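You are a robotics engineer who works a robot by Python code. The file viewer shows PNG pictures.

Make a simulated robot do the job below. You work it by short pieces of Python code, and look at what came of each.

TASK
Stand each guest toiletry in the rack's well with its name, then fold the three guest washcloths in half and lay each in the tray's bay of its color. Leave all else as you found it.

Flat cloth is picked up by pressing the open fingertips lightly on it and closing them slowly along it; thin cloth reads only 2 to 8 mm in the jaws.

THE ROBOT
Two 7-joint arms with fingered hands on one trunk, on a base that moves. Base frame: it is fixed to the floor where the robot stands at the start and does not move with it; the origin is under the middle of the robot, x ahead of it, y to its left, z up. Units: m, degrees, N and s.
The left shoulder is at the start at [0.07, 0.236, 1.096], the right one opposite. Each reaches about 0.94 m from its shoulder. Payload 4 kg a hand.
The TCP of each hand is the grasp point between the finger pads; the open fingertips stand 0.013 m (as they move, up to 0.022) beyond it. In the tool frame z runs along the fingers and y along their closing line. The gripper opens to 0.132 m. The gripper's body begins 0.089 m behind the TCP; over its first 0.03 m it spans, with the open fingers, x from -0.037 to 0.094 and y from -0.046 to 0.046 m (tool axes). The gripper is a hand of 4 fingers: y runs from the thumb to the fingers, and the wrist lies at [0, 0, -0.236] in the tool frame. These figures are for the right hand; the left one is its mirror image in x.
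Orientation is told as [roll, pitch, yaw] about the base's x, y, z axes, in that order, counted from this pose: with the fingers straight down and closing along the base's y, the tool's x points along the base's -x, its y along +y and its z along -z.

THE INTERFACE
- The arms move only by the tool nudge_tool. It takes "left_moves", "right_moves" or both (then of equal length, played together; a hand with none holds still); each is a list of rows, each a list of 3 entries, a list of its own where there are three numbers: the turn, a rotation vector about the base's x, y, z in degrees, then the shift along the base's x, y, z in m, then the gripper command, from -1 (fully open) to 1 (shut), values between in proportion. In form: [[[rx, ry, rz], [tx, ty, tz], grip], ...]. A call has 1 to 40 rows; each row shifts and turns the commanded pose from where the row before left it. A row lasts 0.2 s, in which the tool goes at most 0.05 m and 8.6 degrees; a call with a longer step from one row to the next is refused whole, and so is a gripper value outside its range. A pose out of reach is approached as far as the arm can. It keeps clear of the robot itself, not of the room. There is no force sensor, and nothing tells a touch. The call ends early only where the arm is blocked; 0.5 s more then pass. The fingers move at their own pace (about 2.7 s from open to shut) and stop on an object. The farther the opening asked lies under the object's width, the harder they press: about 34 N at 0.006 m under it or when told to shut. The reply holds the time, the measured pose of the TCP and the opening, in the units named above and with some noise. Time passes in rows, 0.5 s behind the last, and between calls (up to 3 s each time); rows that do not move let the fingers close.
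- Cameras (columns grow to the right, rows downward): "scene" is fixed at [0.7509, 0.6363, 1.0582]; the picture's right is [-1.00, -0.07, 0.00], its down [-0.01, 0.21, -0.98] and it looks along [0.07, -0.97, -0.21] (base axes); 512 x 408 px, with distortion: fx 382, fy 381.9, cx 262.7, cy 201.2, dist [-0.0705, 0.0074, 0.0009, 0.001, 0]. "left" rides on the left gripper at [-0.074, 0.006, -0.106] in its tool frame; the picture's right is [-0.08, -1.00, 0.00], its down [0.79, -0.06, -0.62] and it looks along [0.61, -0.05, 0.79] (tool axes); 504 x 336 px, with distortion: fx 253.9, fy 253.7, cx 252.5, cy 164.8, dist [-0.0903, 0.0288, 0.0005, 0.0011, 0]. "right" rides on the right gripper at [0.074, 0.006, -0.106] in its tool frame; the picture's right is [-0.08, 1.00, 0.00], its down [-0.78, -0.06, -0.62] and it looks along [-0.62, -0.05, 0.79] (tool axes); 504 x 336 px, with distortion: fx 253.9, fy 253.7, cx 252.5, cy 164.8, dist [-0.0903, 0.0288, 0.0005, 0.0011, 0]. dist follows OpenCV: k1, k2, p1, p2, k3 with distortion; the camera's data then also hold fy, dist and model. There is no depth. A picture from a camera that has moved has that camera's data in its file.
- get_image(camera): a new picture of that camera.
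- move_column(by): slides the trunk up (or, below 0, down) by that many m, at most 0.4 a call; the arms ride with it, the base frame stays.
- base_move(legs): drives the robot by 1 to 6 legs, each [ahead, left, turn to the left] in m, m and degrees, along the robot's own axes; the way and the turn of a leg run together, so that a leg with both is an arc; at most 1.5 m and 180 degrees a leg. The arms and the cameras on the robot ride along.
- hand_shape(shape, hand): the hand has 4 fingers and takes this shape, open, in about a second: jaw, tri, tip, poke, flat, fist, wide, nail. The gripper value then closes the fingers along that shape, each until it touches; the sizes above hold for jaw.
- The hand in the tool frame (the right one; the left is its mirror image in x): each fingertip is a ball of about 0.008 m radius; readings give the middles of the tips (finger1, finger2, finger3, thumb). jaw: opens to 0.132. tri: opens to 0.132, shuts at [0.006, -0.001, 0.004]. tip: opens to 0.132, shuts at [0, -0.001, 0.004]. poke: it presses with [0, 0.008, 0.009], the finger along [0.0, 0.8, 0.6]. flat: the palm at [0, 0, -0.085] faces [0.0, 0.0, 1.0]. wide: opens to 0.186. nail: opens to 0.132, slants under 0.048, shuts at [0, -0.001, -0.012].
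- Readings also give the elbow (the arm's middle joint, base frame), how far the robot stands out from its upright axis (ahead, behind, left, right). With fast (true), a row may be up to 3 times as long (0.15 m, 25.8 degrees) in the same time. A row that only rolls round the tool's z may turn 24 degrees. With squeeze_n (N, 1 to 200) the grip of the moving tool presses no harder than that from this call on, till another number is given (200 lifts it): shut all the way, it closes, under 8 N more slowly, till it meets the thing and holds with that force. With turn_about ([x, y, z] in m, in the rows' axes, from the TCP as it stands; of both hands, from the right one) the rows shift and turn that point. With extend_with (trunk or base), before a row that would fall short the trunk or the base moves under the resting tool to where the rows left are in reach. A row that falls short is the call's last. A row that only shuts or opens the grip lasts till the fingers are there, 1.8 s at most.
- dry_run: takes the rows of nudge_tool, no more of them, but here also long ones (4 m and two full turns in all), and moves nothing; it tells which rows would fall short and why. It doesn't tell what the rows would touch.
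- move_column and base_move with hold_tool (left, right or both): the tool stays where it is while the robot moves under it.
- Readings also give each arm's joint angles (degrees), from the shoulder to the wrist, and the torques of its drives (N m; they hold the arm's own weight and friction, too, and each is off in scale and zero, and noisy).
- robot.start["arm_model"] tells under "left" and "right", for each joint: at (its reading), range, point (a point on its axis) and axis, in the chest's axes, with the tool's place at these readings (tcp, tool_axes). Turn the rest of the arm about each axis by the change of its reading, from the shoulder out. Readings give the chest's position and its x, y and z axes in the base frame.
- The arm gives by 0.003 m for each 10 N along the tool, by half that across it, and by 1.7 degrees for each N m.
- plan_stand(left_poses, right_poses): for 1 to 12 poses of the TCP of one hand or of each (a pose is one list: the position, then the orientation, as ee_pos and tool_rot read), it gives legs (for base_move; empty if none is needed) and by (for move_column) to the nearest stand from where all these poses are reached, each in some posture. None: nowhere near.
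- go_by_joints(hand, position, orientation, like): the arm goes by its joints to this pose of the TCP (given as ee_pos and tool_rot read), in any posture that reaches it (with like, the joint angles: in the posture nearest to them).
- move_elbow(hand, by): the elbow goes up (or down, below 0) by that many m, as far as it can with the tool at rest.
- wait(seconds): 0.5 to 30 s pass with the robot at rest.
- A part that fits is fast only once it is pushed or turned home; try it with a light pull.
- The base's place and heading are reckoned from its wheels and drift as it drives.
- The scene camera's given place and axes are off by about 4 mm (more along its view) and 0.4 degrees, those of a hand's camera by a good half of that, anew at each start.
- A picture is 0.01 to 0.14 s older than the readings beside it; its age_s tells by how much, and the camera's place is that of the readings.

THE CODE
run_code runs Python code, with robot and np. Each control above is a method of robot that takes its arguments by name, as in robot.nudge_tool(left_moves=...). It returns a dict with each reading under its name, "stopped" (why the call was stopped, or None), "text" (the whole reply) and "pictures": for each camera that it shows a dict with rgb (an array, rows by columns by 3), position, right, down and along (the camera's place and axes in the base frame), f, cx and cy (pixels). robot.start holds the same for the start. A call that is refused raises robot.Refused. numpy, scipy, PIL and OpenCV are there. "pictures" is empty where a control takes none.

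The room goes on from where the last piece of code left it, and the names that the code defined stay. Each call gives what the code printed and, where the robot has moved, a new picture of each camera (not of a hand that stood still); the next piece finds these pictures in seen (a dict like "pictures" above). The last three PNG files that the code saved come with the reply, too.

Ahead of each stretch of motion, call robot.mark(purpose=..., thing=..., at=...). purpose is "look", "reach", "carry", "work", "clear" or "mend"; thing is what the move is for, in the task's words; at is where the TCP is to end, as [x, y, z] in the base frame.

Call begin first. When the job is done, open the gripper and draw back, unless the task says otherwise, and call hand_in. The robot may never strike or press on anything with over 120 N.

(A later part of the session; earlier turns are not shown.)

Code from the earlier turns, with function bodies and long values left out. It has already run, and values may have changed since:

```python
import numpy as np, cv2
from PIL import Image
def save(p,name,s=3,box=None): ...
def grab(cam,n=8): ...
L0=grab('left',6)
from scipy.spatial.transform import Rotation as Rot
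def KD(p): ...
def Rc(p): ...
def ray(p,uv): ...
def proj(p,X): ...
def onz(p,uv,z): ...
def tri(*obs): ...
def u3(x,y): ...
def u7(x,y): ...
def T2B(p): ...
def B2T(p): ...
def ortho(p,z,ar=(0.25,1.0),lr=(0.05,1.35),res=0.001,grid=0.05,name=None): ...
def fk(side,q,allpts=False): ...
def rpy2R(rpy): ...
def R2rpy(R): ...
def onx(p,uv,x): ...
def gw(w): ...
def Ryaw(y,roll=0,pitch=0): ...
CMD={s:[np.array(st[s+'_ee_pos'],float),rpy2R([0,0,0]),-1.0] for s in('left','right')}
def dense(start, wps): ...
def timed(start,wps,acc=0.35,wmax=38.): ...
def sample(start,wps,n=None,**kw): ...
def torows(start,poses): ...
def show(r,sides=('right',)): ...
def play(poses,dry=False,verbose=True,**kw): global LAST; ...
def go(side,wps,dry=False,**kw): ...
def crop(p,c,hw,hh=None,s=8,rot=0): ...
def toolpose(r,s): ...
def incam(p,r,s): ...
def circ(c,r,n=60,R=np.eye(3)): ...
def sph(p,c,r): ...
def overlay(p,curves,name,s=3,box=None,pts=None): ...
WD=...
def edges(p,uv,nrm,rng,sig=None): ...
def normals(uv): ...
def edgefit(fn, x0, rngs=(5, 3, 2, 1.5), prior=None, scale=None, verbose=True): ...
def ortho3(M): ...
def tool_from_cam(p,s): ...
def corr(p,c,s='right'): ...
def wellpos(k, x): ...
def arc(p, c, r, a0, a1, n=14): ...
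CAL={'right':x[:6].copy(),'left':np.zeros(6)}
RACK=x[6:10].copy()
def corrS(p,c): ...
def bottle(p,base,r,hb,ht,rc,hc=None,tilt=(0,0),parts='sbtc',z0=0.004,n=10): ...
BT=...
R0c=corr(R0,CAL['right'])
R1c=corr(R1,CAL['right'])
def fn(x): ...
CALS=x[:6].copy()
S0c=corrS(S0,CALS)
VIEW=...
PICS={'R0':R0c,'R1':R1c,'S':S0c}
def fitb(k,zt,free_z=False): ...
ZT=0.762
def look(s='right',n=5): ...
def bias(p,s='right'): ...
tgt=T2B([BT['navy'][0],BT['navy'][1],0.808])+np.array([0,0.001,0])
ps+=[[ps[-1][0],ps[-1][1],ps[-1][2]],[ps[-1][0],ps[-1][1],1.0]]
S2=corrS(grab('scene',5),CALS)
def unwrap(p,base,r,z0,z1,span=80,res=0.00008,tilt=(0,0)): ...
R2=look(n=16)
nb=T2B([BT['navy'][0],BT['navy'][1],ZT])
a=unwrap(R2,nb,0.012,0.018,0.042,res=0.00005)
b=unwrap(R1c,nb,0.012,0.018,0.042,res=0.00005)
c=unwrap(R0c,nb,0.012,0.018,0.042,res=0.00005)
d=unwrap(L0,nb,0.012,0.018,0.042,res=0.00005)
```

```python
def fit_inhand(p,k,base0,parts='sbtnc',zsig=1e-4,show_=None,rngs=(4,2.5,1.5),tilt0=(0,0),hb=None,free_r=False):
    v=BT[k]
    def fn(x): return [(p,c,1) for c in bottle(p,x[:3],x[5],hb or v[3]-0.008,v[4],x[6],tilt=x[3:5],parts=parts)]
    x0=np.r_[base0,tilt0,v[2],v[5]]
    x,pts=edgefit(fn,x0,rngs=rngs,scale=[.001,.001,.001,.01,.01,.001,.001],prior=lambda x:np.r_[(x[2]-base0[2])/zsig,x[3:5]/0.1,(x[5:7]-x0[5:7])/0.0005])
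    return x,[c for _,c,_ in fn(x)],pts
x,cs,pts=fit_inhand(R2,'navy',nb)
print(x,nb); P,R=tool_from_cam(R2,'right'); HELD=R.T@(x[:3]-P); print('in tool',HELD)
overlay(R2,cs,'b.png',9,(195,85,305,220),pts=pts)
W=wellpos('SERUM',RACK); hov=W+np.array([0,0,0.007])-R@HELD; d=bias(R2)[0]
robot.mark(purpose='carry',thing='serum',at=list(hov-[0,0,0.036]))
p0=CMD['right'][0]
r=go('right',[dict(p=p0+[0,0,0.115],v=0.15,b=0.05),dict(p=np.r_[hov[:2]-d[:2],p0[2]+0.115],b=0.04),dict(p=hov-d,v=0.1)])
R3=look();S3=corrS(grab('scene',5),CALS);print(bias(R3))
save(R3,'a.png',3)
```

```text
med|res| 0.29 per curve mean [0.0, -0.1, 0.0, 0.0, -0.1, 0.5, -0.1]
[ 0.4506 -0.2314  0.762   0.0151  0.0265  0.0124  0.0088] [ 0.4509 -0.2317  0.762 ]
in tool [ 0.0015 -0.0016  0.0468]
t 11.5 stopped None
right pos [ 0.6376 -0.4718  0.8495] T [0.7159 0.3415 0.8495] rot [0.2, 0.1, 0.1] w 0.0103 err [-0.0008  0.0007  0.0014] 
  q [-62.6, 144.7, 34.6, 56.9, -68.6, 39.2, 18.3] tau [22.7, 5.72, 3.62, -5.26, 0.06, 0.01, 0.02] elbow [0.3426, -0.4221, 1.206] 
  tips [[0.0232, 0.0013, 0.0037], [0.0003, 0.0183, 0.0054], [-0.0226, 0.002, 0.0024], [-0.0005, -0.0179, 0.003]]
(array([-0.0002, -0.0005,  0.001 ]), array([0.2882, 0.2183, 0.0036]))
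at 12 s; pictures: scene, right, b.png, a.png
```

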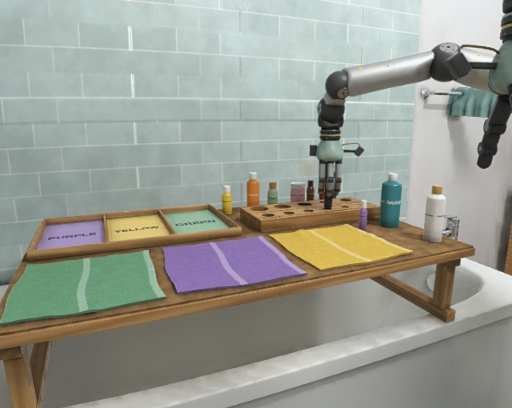

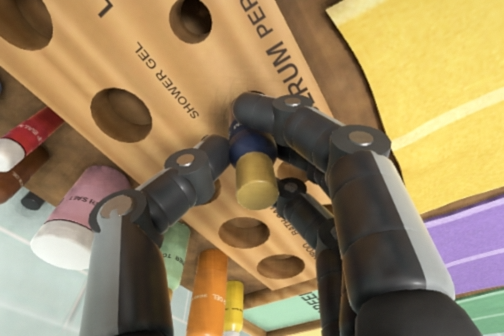

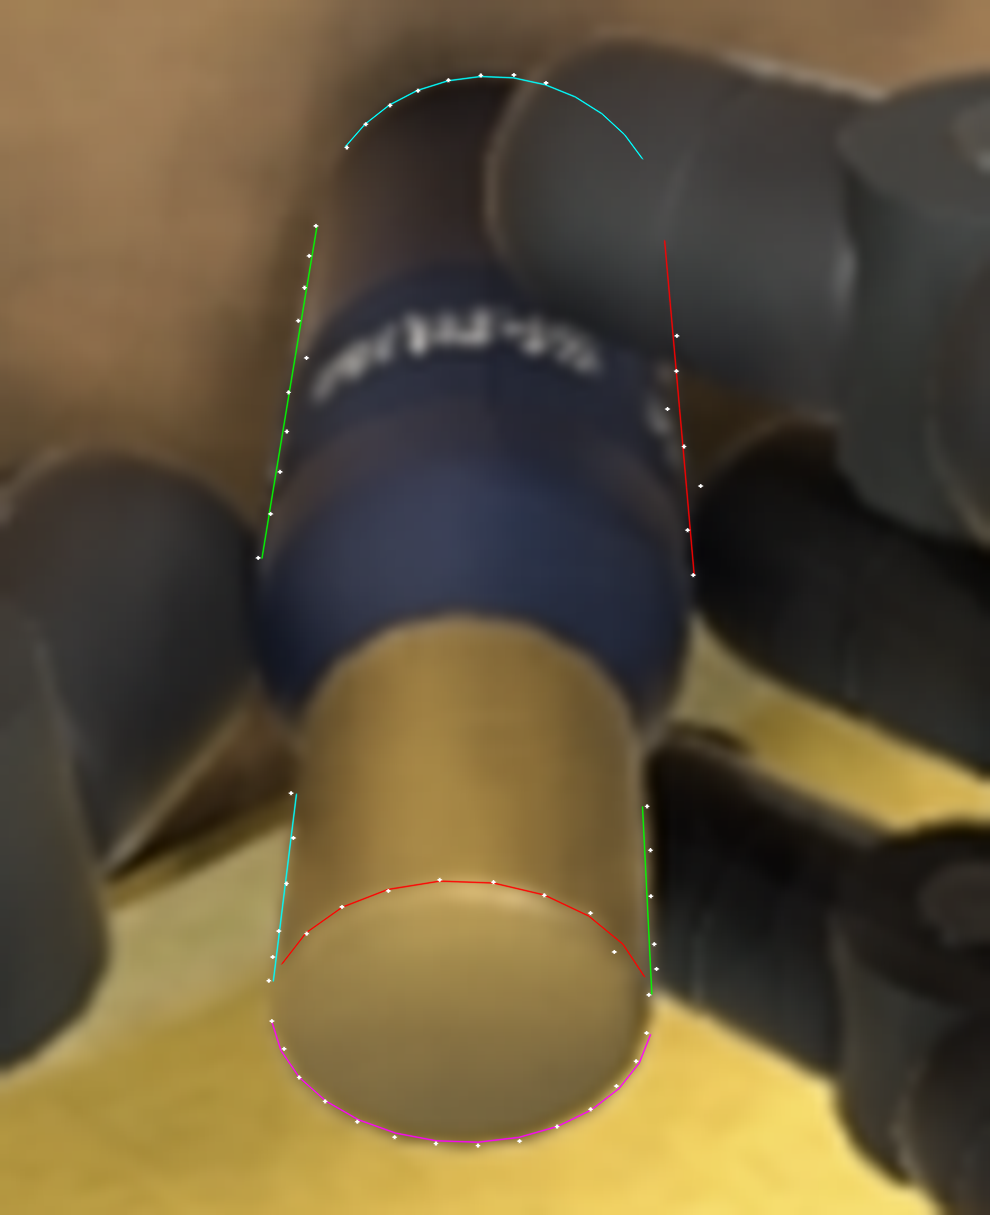

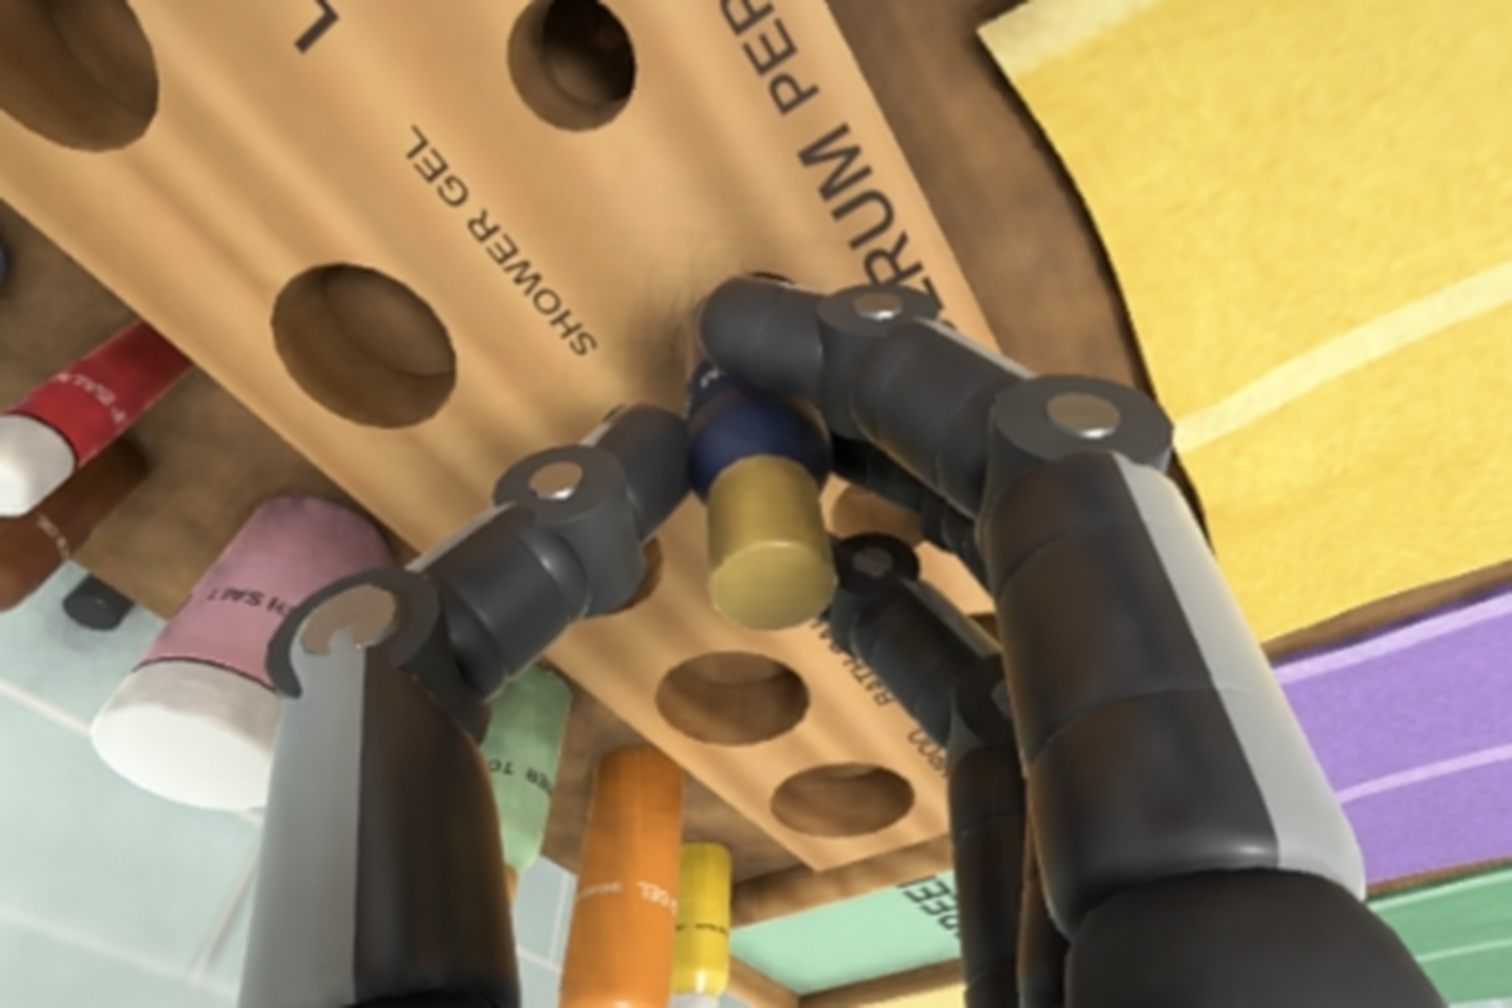

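```python
R3=look(n=12);S3=corrS(grab('scene',12),CALS)
def fit_rack(p,keys,x0=None,show_=None,zsig=0.001):
    x0=RACK.copy() if x0 is None else x0
    def fn(x): return [(p,circ(wellpos(k,x),WD[k][2]/2,40),1) for k in keys]
    x,pts=edgefit(fn,x0,rngs=(5,3,1.5),scale=[.001,.001,.001,.005],prior=lambda x:np.r_[(x[2]-x0[2])/zsig,(x[3]-x0[3])/0.01])
    return x,[c for _,c,_ in fn(x)],pts
xr,cs,pts=fit_rack(R3,['PERFUME','SHOWER GEL','LOTION','BATH SALT','SHAMPOO'],zsig=0.003); print(xr,RACK)
W=wellpos('SERUM',xr)
P,R=tool_from_cam(R3,'right'); b0=P+R@HELD+[0,0.003,0]
x,cb,pts2=fit_inhand(R3,'navy',b0,parts='ltnc',rngs=(6,3,1.5))
print('bottle',x,'well',W, 'tool',P)
overlay(R3,cs+[circ(W,0.013)],'a.png',5,(0,0,330,290),pts=pts)
overlay(R3,cb+[circ(W,0.013)]+bottle(R3,x[:3],x[5],0.044,0.077,x[6],tilt=x[3:5],parts='rb'),'b.png',10,(200,80,310,220))
overlay(S3,bottle(S3,x[:3],x[5],0.044,0.077,x[6],tilt=x[3:5])+[circ(W,0.013)],'c.png',18,(300,170,360,225))
```

```text
med|res| 0.19 per curve mean [-0.3, -0.1, 0.1, -0.1, 0.0]
[ 0.7562  0.3731  0.7975 -0.0026] [ 0.757   0.3723  0.7973 -0.0028]
med|res| 0.34 per curve mean [0.1, -0.0, 0.1, -0.2, -0.9]
bottle [ 0.6368 -0.4721  0.8023 -0.0165  0.0131  0.0125  0.0087] well [ 0.6378 -0.4722  0.7975] tool [ 0.6382 -0.473   0.8491]
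at 12 s; pictures: a.png, b.png, c.png
```

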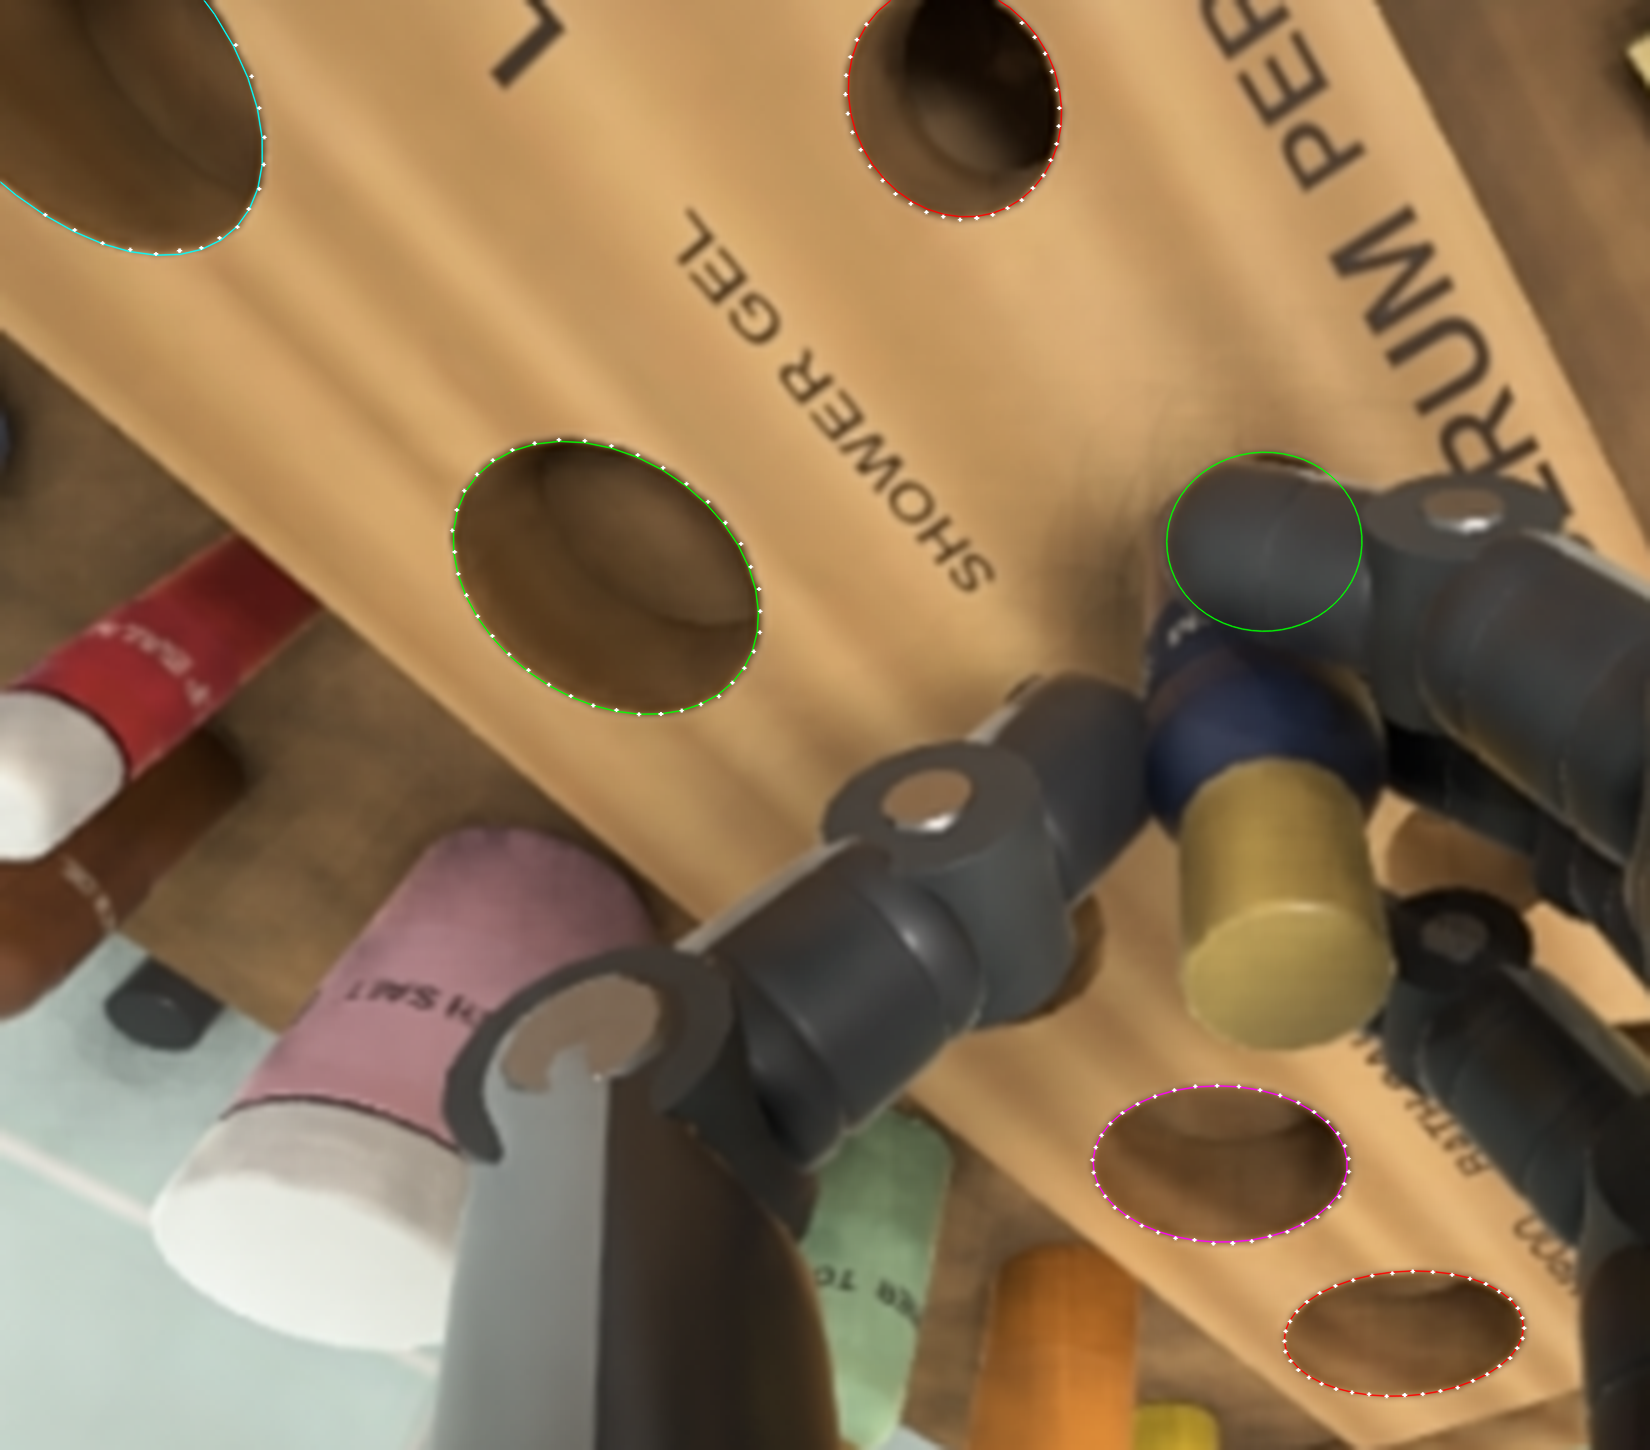

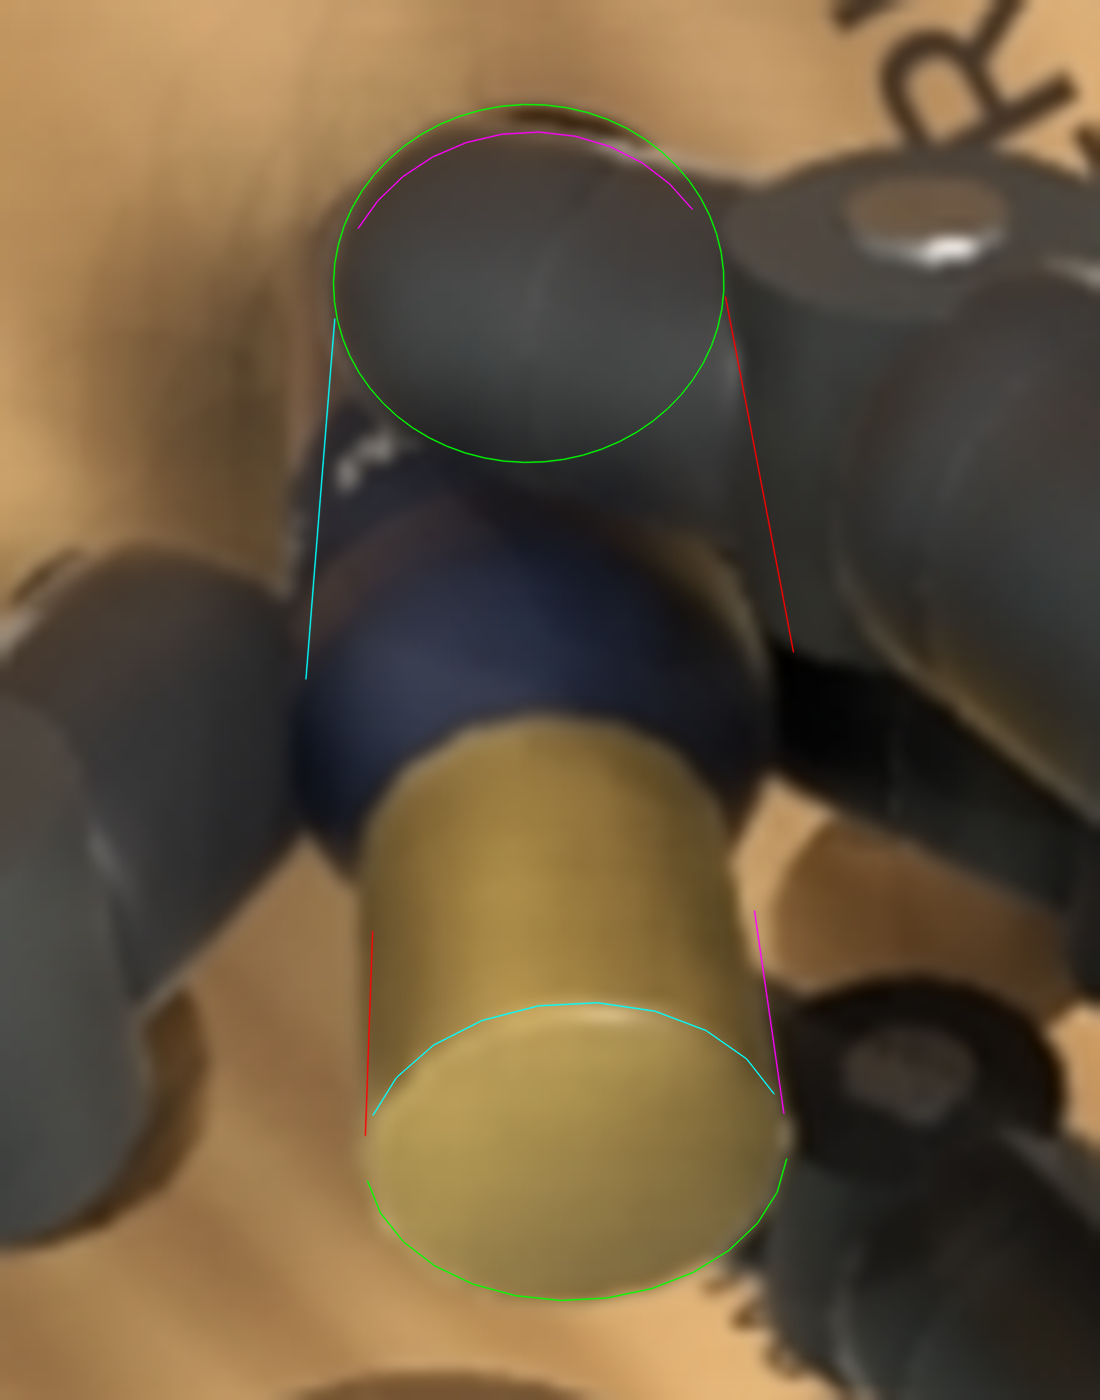

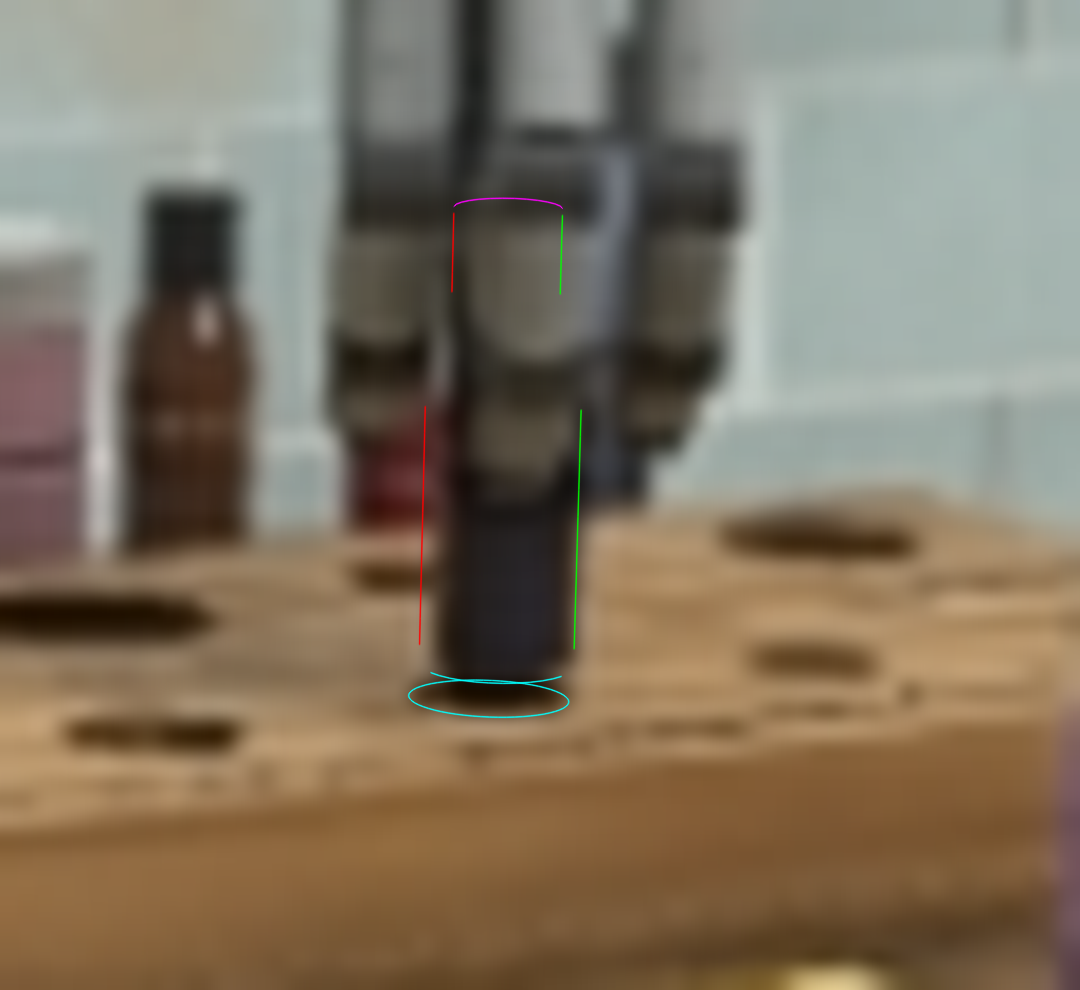

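```python
def ringarc(p,base,z,rr,a0,a1,tilt=(0,0),m=12):
    Rb=Rot.from_rotvec([tilt[0],tilt[1],0]).as_matrix(); base=np.array(base,float)
    c=Rb.T@(p['position']-base); az=np.arctan2(c[1],c[0]); t=az+np.linspace(a0,a1,m)
    return base+np.c_[rr*np.cos(t),rr*np.sin(t),np.full(m,z)]@Rb.T
# shape from R2 + R1
def fn(x):
    out=[]
    for p,b,t in((R1c,[x[0],x[1],ZT],(0,0)),(R2,[x[2],x[3],ZT],x[4:6])):
        out+=[(p,c,1) for c in bottle(p,b,x[6],0.044,x[7],x[8],tilt=t,parts='sbtnc')]
        out.append((p,ringarc(p,b,x[9],x[8],-1.3,1.3,t),1))
    return out
x,_=edgefit(fn,np.r_[nb[:2],nb[:2],0.01,0.01,0.0122,0.0775,0.0087,0.057],rngs=(4,2,1.5),scale=[.001]*4+[.01]*2+[.001]*4);print(x)
SH={'navy':dict(r=x[6],hb=0.044,ht=x[7],rc=x[8],hj=x[9])}
def model(p,k,b,t,parts):
    s=SH[k]; cs=bottle(p,b,s['r'],s['hb'],s['ht'],s['rc'],hc=(s['ht']-s['hj'])*0.85,tilt=t,parts=parts)
    if 'j' in parts: cs.append(ringarc(p,b,s['hj'],s['rc'],-1.3,1.3,t))
    return cs
def fit_held(p,k,b0,t0=(0,0),parts='sbtncj',zsig=0.0005,rngs=(4,2.5,1.5)):
    fn=lambda x:[(p,c,1) for c in model(p,k,x[:3],x[3:5],parts)]
    x,pts=edgefit(fn,np.r_[b0,t0],rngs=rngs,scale=[.001,.001,.001,.01,.01],prior=lambda x:np.r_[(x[2]-b0[2])/zsig,x[3:5]/0.2])
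    return x,pts
x,pts=fit_held(R3,'navy',[0.6368,-0.474,0.8023],(-0.04,0.01),'ltncj',rngs=(2.5,1.5,1.5));print(x,np.degrees(x[3:]),W)
overlay(R3,model(R3,'navy',x[:3],x[3:],'sbtncj')+[circ(W,0.013)],'b.png',10,(200,80,310,220),pts=pts)
```

```text
med|res| 0.21 per curve mean [-0.7, 0.1, 0.0, 0.3, 0.1, 0.0, -0.0, -0.0, 0.1, -0.4, 0.2, 0.1, 0.1, 1.0, -0.2, 0.0]
[ 0.4498 -0.2314  0.45   -0.232   0.004  -0.0037  0.0116  0.0796  0.0083  0.0605]
med|res| 0.29 per curve mean [0.4, 0.2, 0.3, 0.4, -0.4, 0.2]
[ 0.6321 -0.475   0.8022 -0.0532  0.0482] [-3.0506  2.7641] [ 0.6378 -0.4722  0.7975]
at 12 s; pictures: b.png
```

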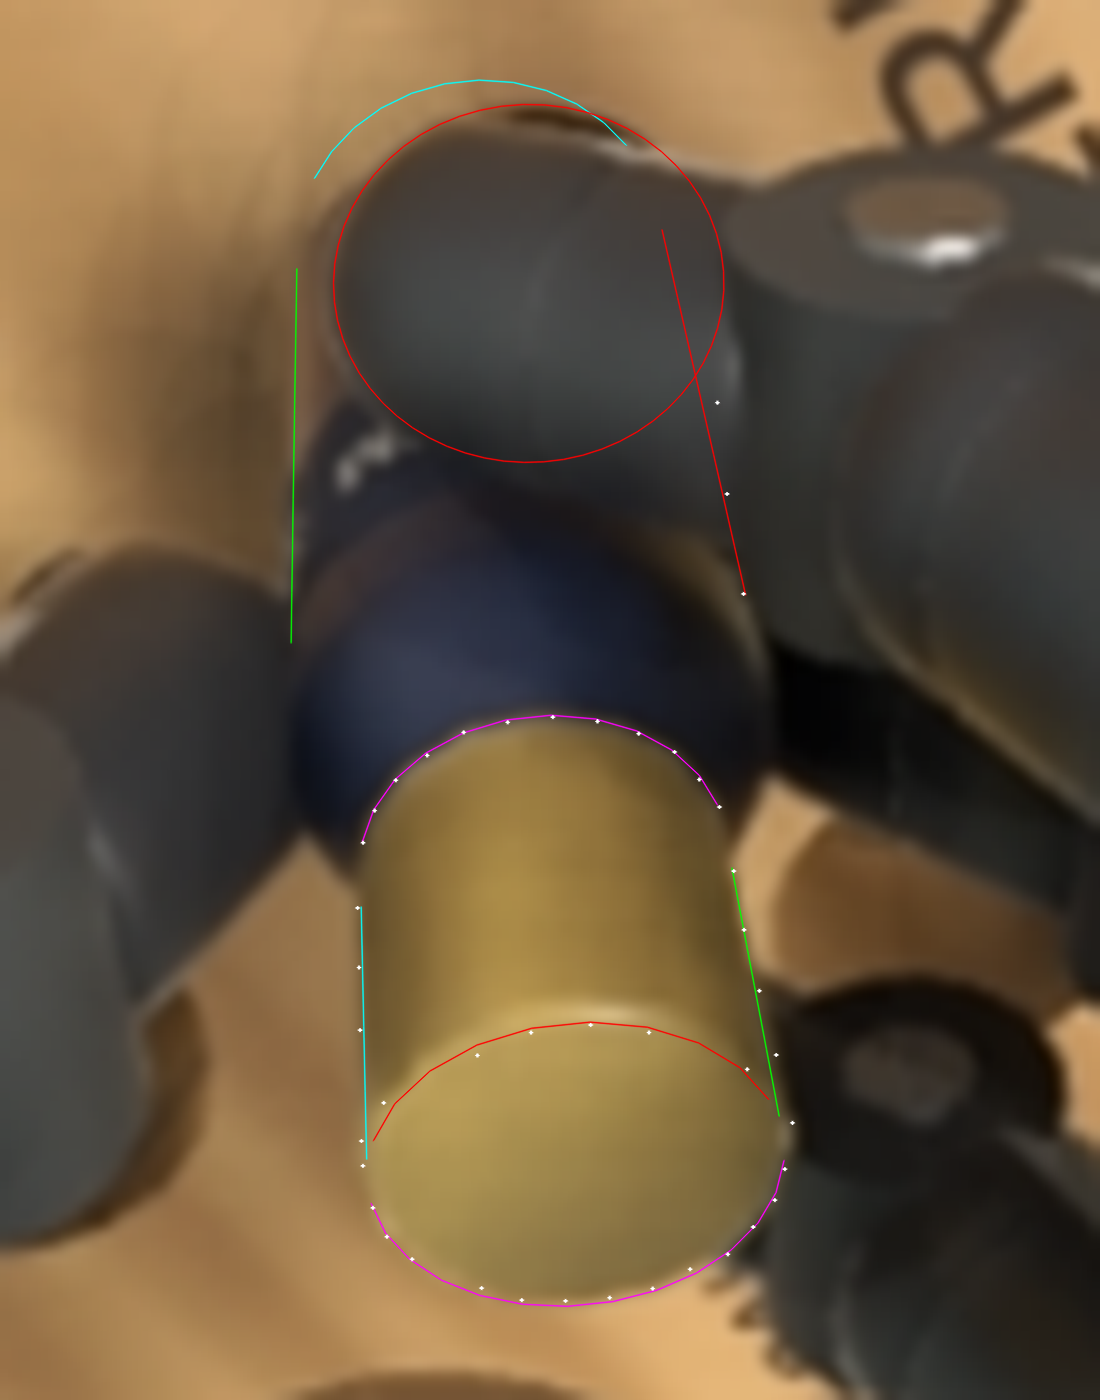

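```python
def align_pose(p,b,t,Wxy,s='right'):
    # commanded pose that puts the foot b (lean t) upright over Wxy at the same height
    P,R=tool_from_cam(p,s); dR=Rot.from_rotvec([-t[0],-t[1],0]).as_matrix()
    Pn=np.r_[Wxy[:2],b[2]]+dR@(P-b)
    return CMD[s][0]+Pn-P, dR@CMD[s][1]
b=np.array([0.6367,-0.4740,0.8023]);t=np.radians([-2.5,0.5])
Pn,Rn=align_pose(R3,b,t,W)
print(Pn-CMD['right'][0])
ps=[[Pn+[0,0,-0.001],Rn,1.0],[Pn+[0,0,-0.002],Rn,1.0]]+[[Pn+[0,0,-z],Rn,1.0] for z in (0.004,0.007,0.010,0.012)]
r=play({'right':ps})
R4=look(n=8);S4=corrS(grab('scene',8),CALS);print(bias(R4))
overlay(R4,[circ(W,0.013)],'b.png',10,(200,80,310,220));overlay(S4,[circ(W,0.013)],'c.png',18,(300,170,360,225))
```

```text
[ 0.0007 -0.0003  0.    ]
t 13.1 stopped None
right pos [ 0.6391 -0.4725  0.8369] T [0.7172 0.3425 0.8369] rot [2.3, -0.5, 0.0] w 0.0099 err [0.     0.0002 0.0008] 
  q [-64.0, 143.5, 35.3, 56.4, -66.7, 40.0, 18.2] tau [22.08, 6.35, 3.69, -5.26, 0.22, 0.07, 0.02] elbow [0.3407, -0.4309, 1.1989] 
  tips [[0.0232, 0.0013, 0.0037], [0.0003, 0.0183, 0.0054], [-0.0226, 0.002, 0.0024], [-0.0005, -0.0179, 0.003]]
(array([ 0.0006, -0.0009,  0.0022]), array([-0.1233,  0.0682,  0.0474]))
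at 13 s; pictures: scene, right, b.png, c.png
```

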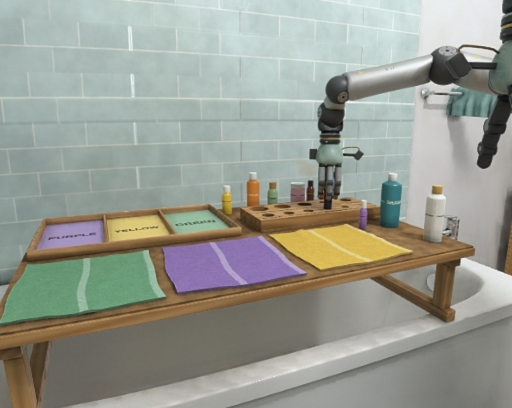

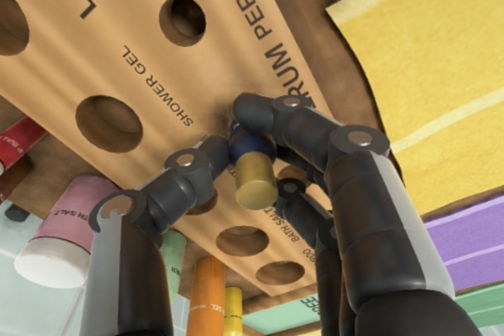

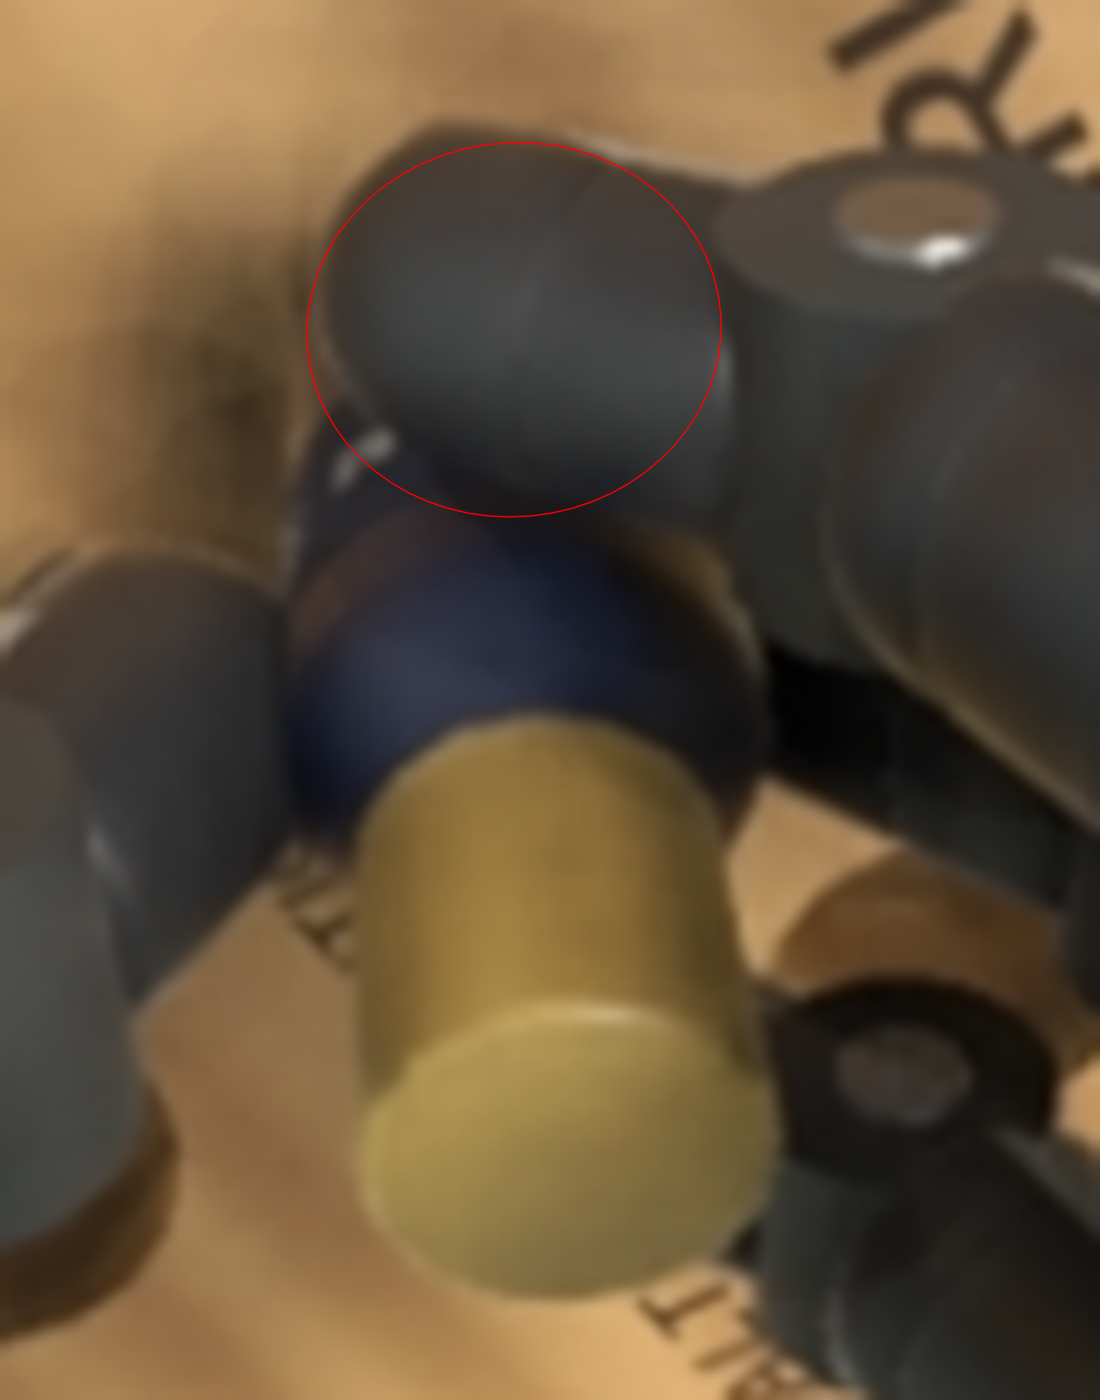

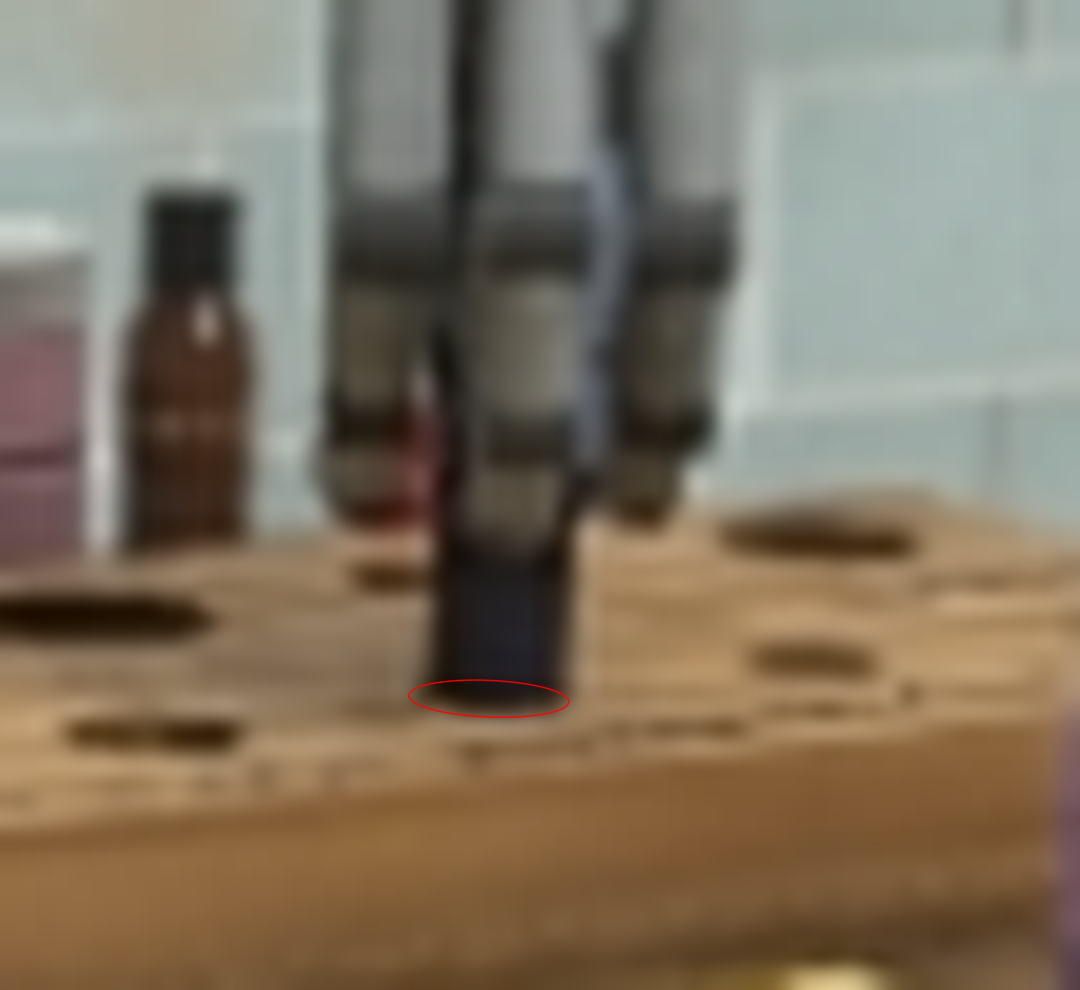

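```python
def fn(x): return [(R3,ringarc(R3,wellpos(k,xr)*[1,1,0],x[0],WD[k][2]/2,np.pi-a,np.pi+a,m=20),1) for k,a in (('SHOWER GEL',0.9),('PERFUME',1.2),('BATH SALT',0.6),('LOTION',0.6))]
x,pts=edgefit(fn,[0.767],rngs=(5,3,1.5));print('floor',x)
overlay(R3,[c for _,c,_ in fn(x)],'a.png',5,(0,0,330,290),pts=pts)
PICS['R2']=R2;VIEW['purple']={'R1':'bl','S':'sbtc','R2':'tc'}
print(fitb('purple',ZT),BT['purple'])
pb=T2B([BT['purple'][0],BT['purple'][1],ZT])
overlay(R2,bottle(R2,pb,0.0102,0.047,0.0804,0.0072)+[ringarc(R2,pb,0.058,0.0072,-1.3,1.3)],'b.png',10,(15,200,105,320))
print(tool_from_cam(R4,'right')[0],pb)
```

```text
med|res| 0.29 per curve mean [0.3, -0.4, -0.0, 0.3]
floor [0.7698]
[0.6011 0.3001 0.01   0.8413 0.0076 0.762 ] [np.float64(0.6016328493660614), np.float64(0.29965517822666343), np.float64(0.010230252285246197), 0.055, np.float64(0.0803511775774286), np.float64(0.007153229298141473)]
[ 0.6397 -0.4736  0.8383] [ 0.547  -0.3905  0.762 ]
at 13 s; pictures: a.png, b.png
```

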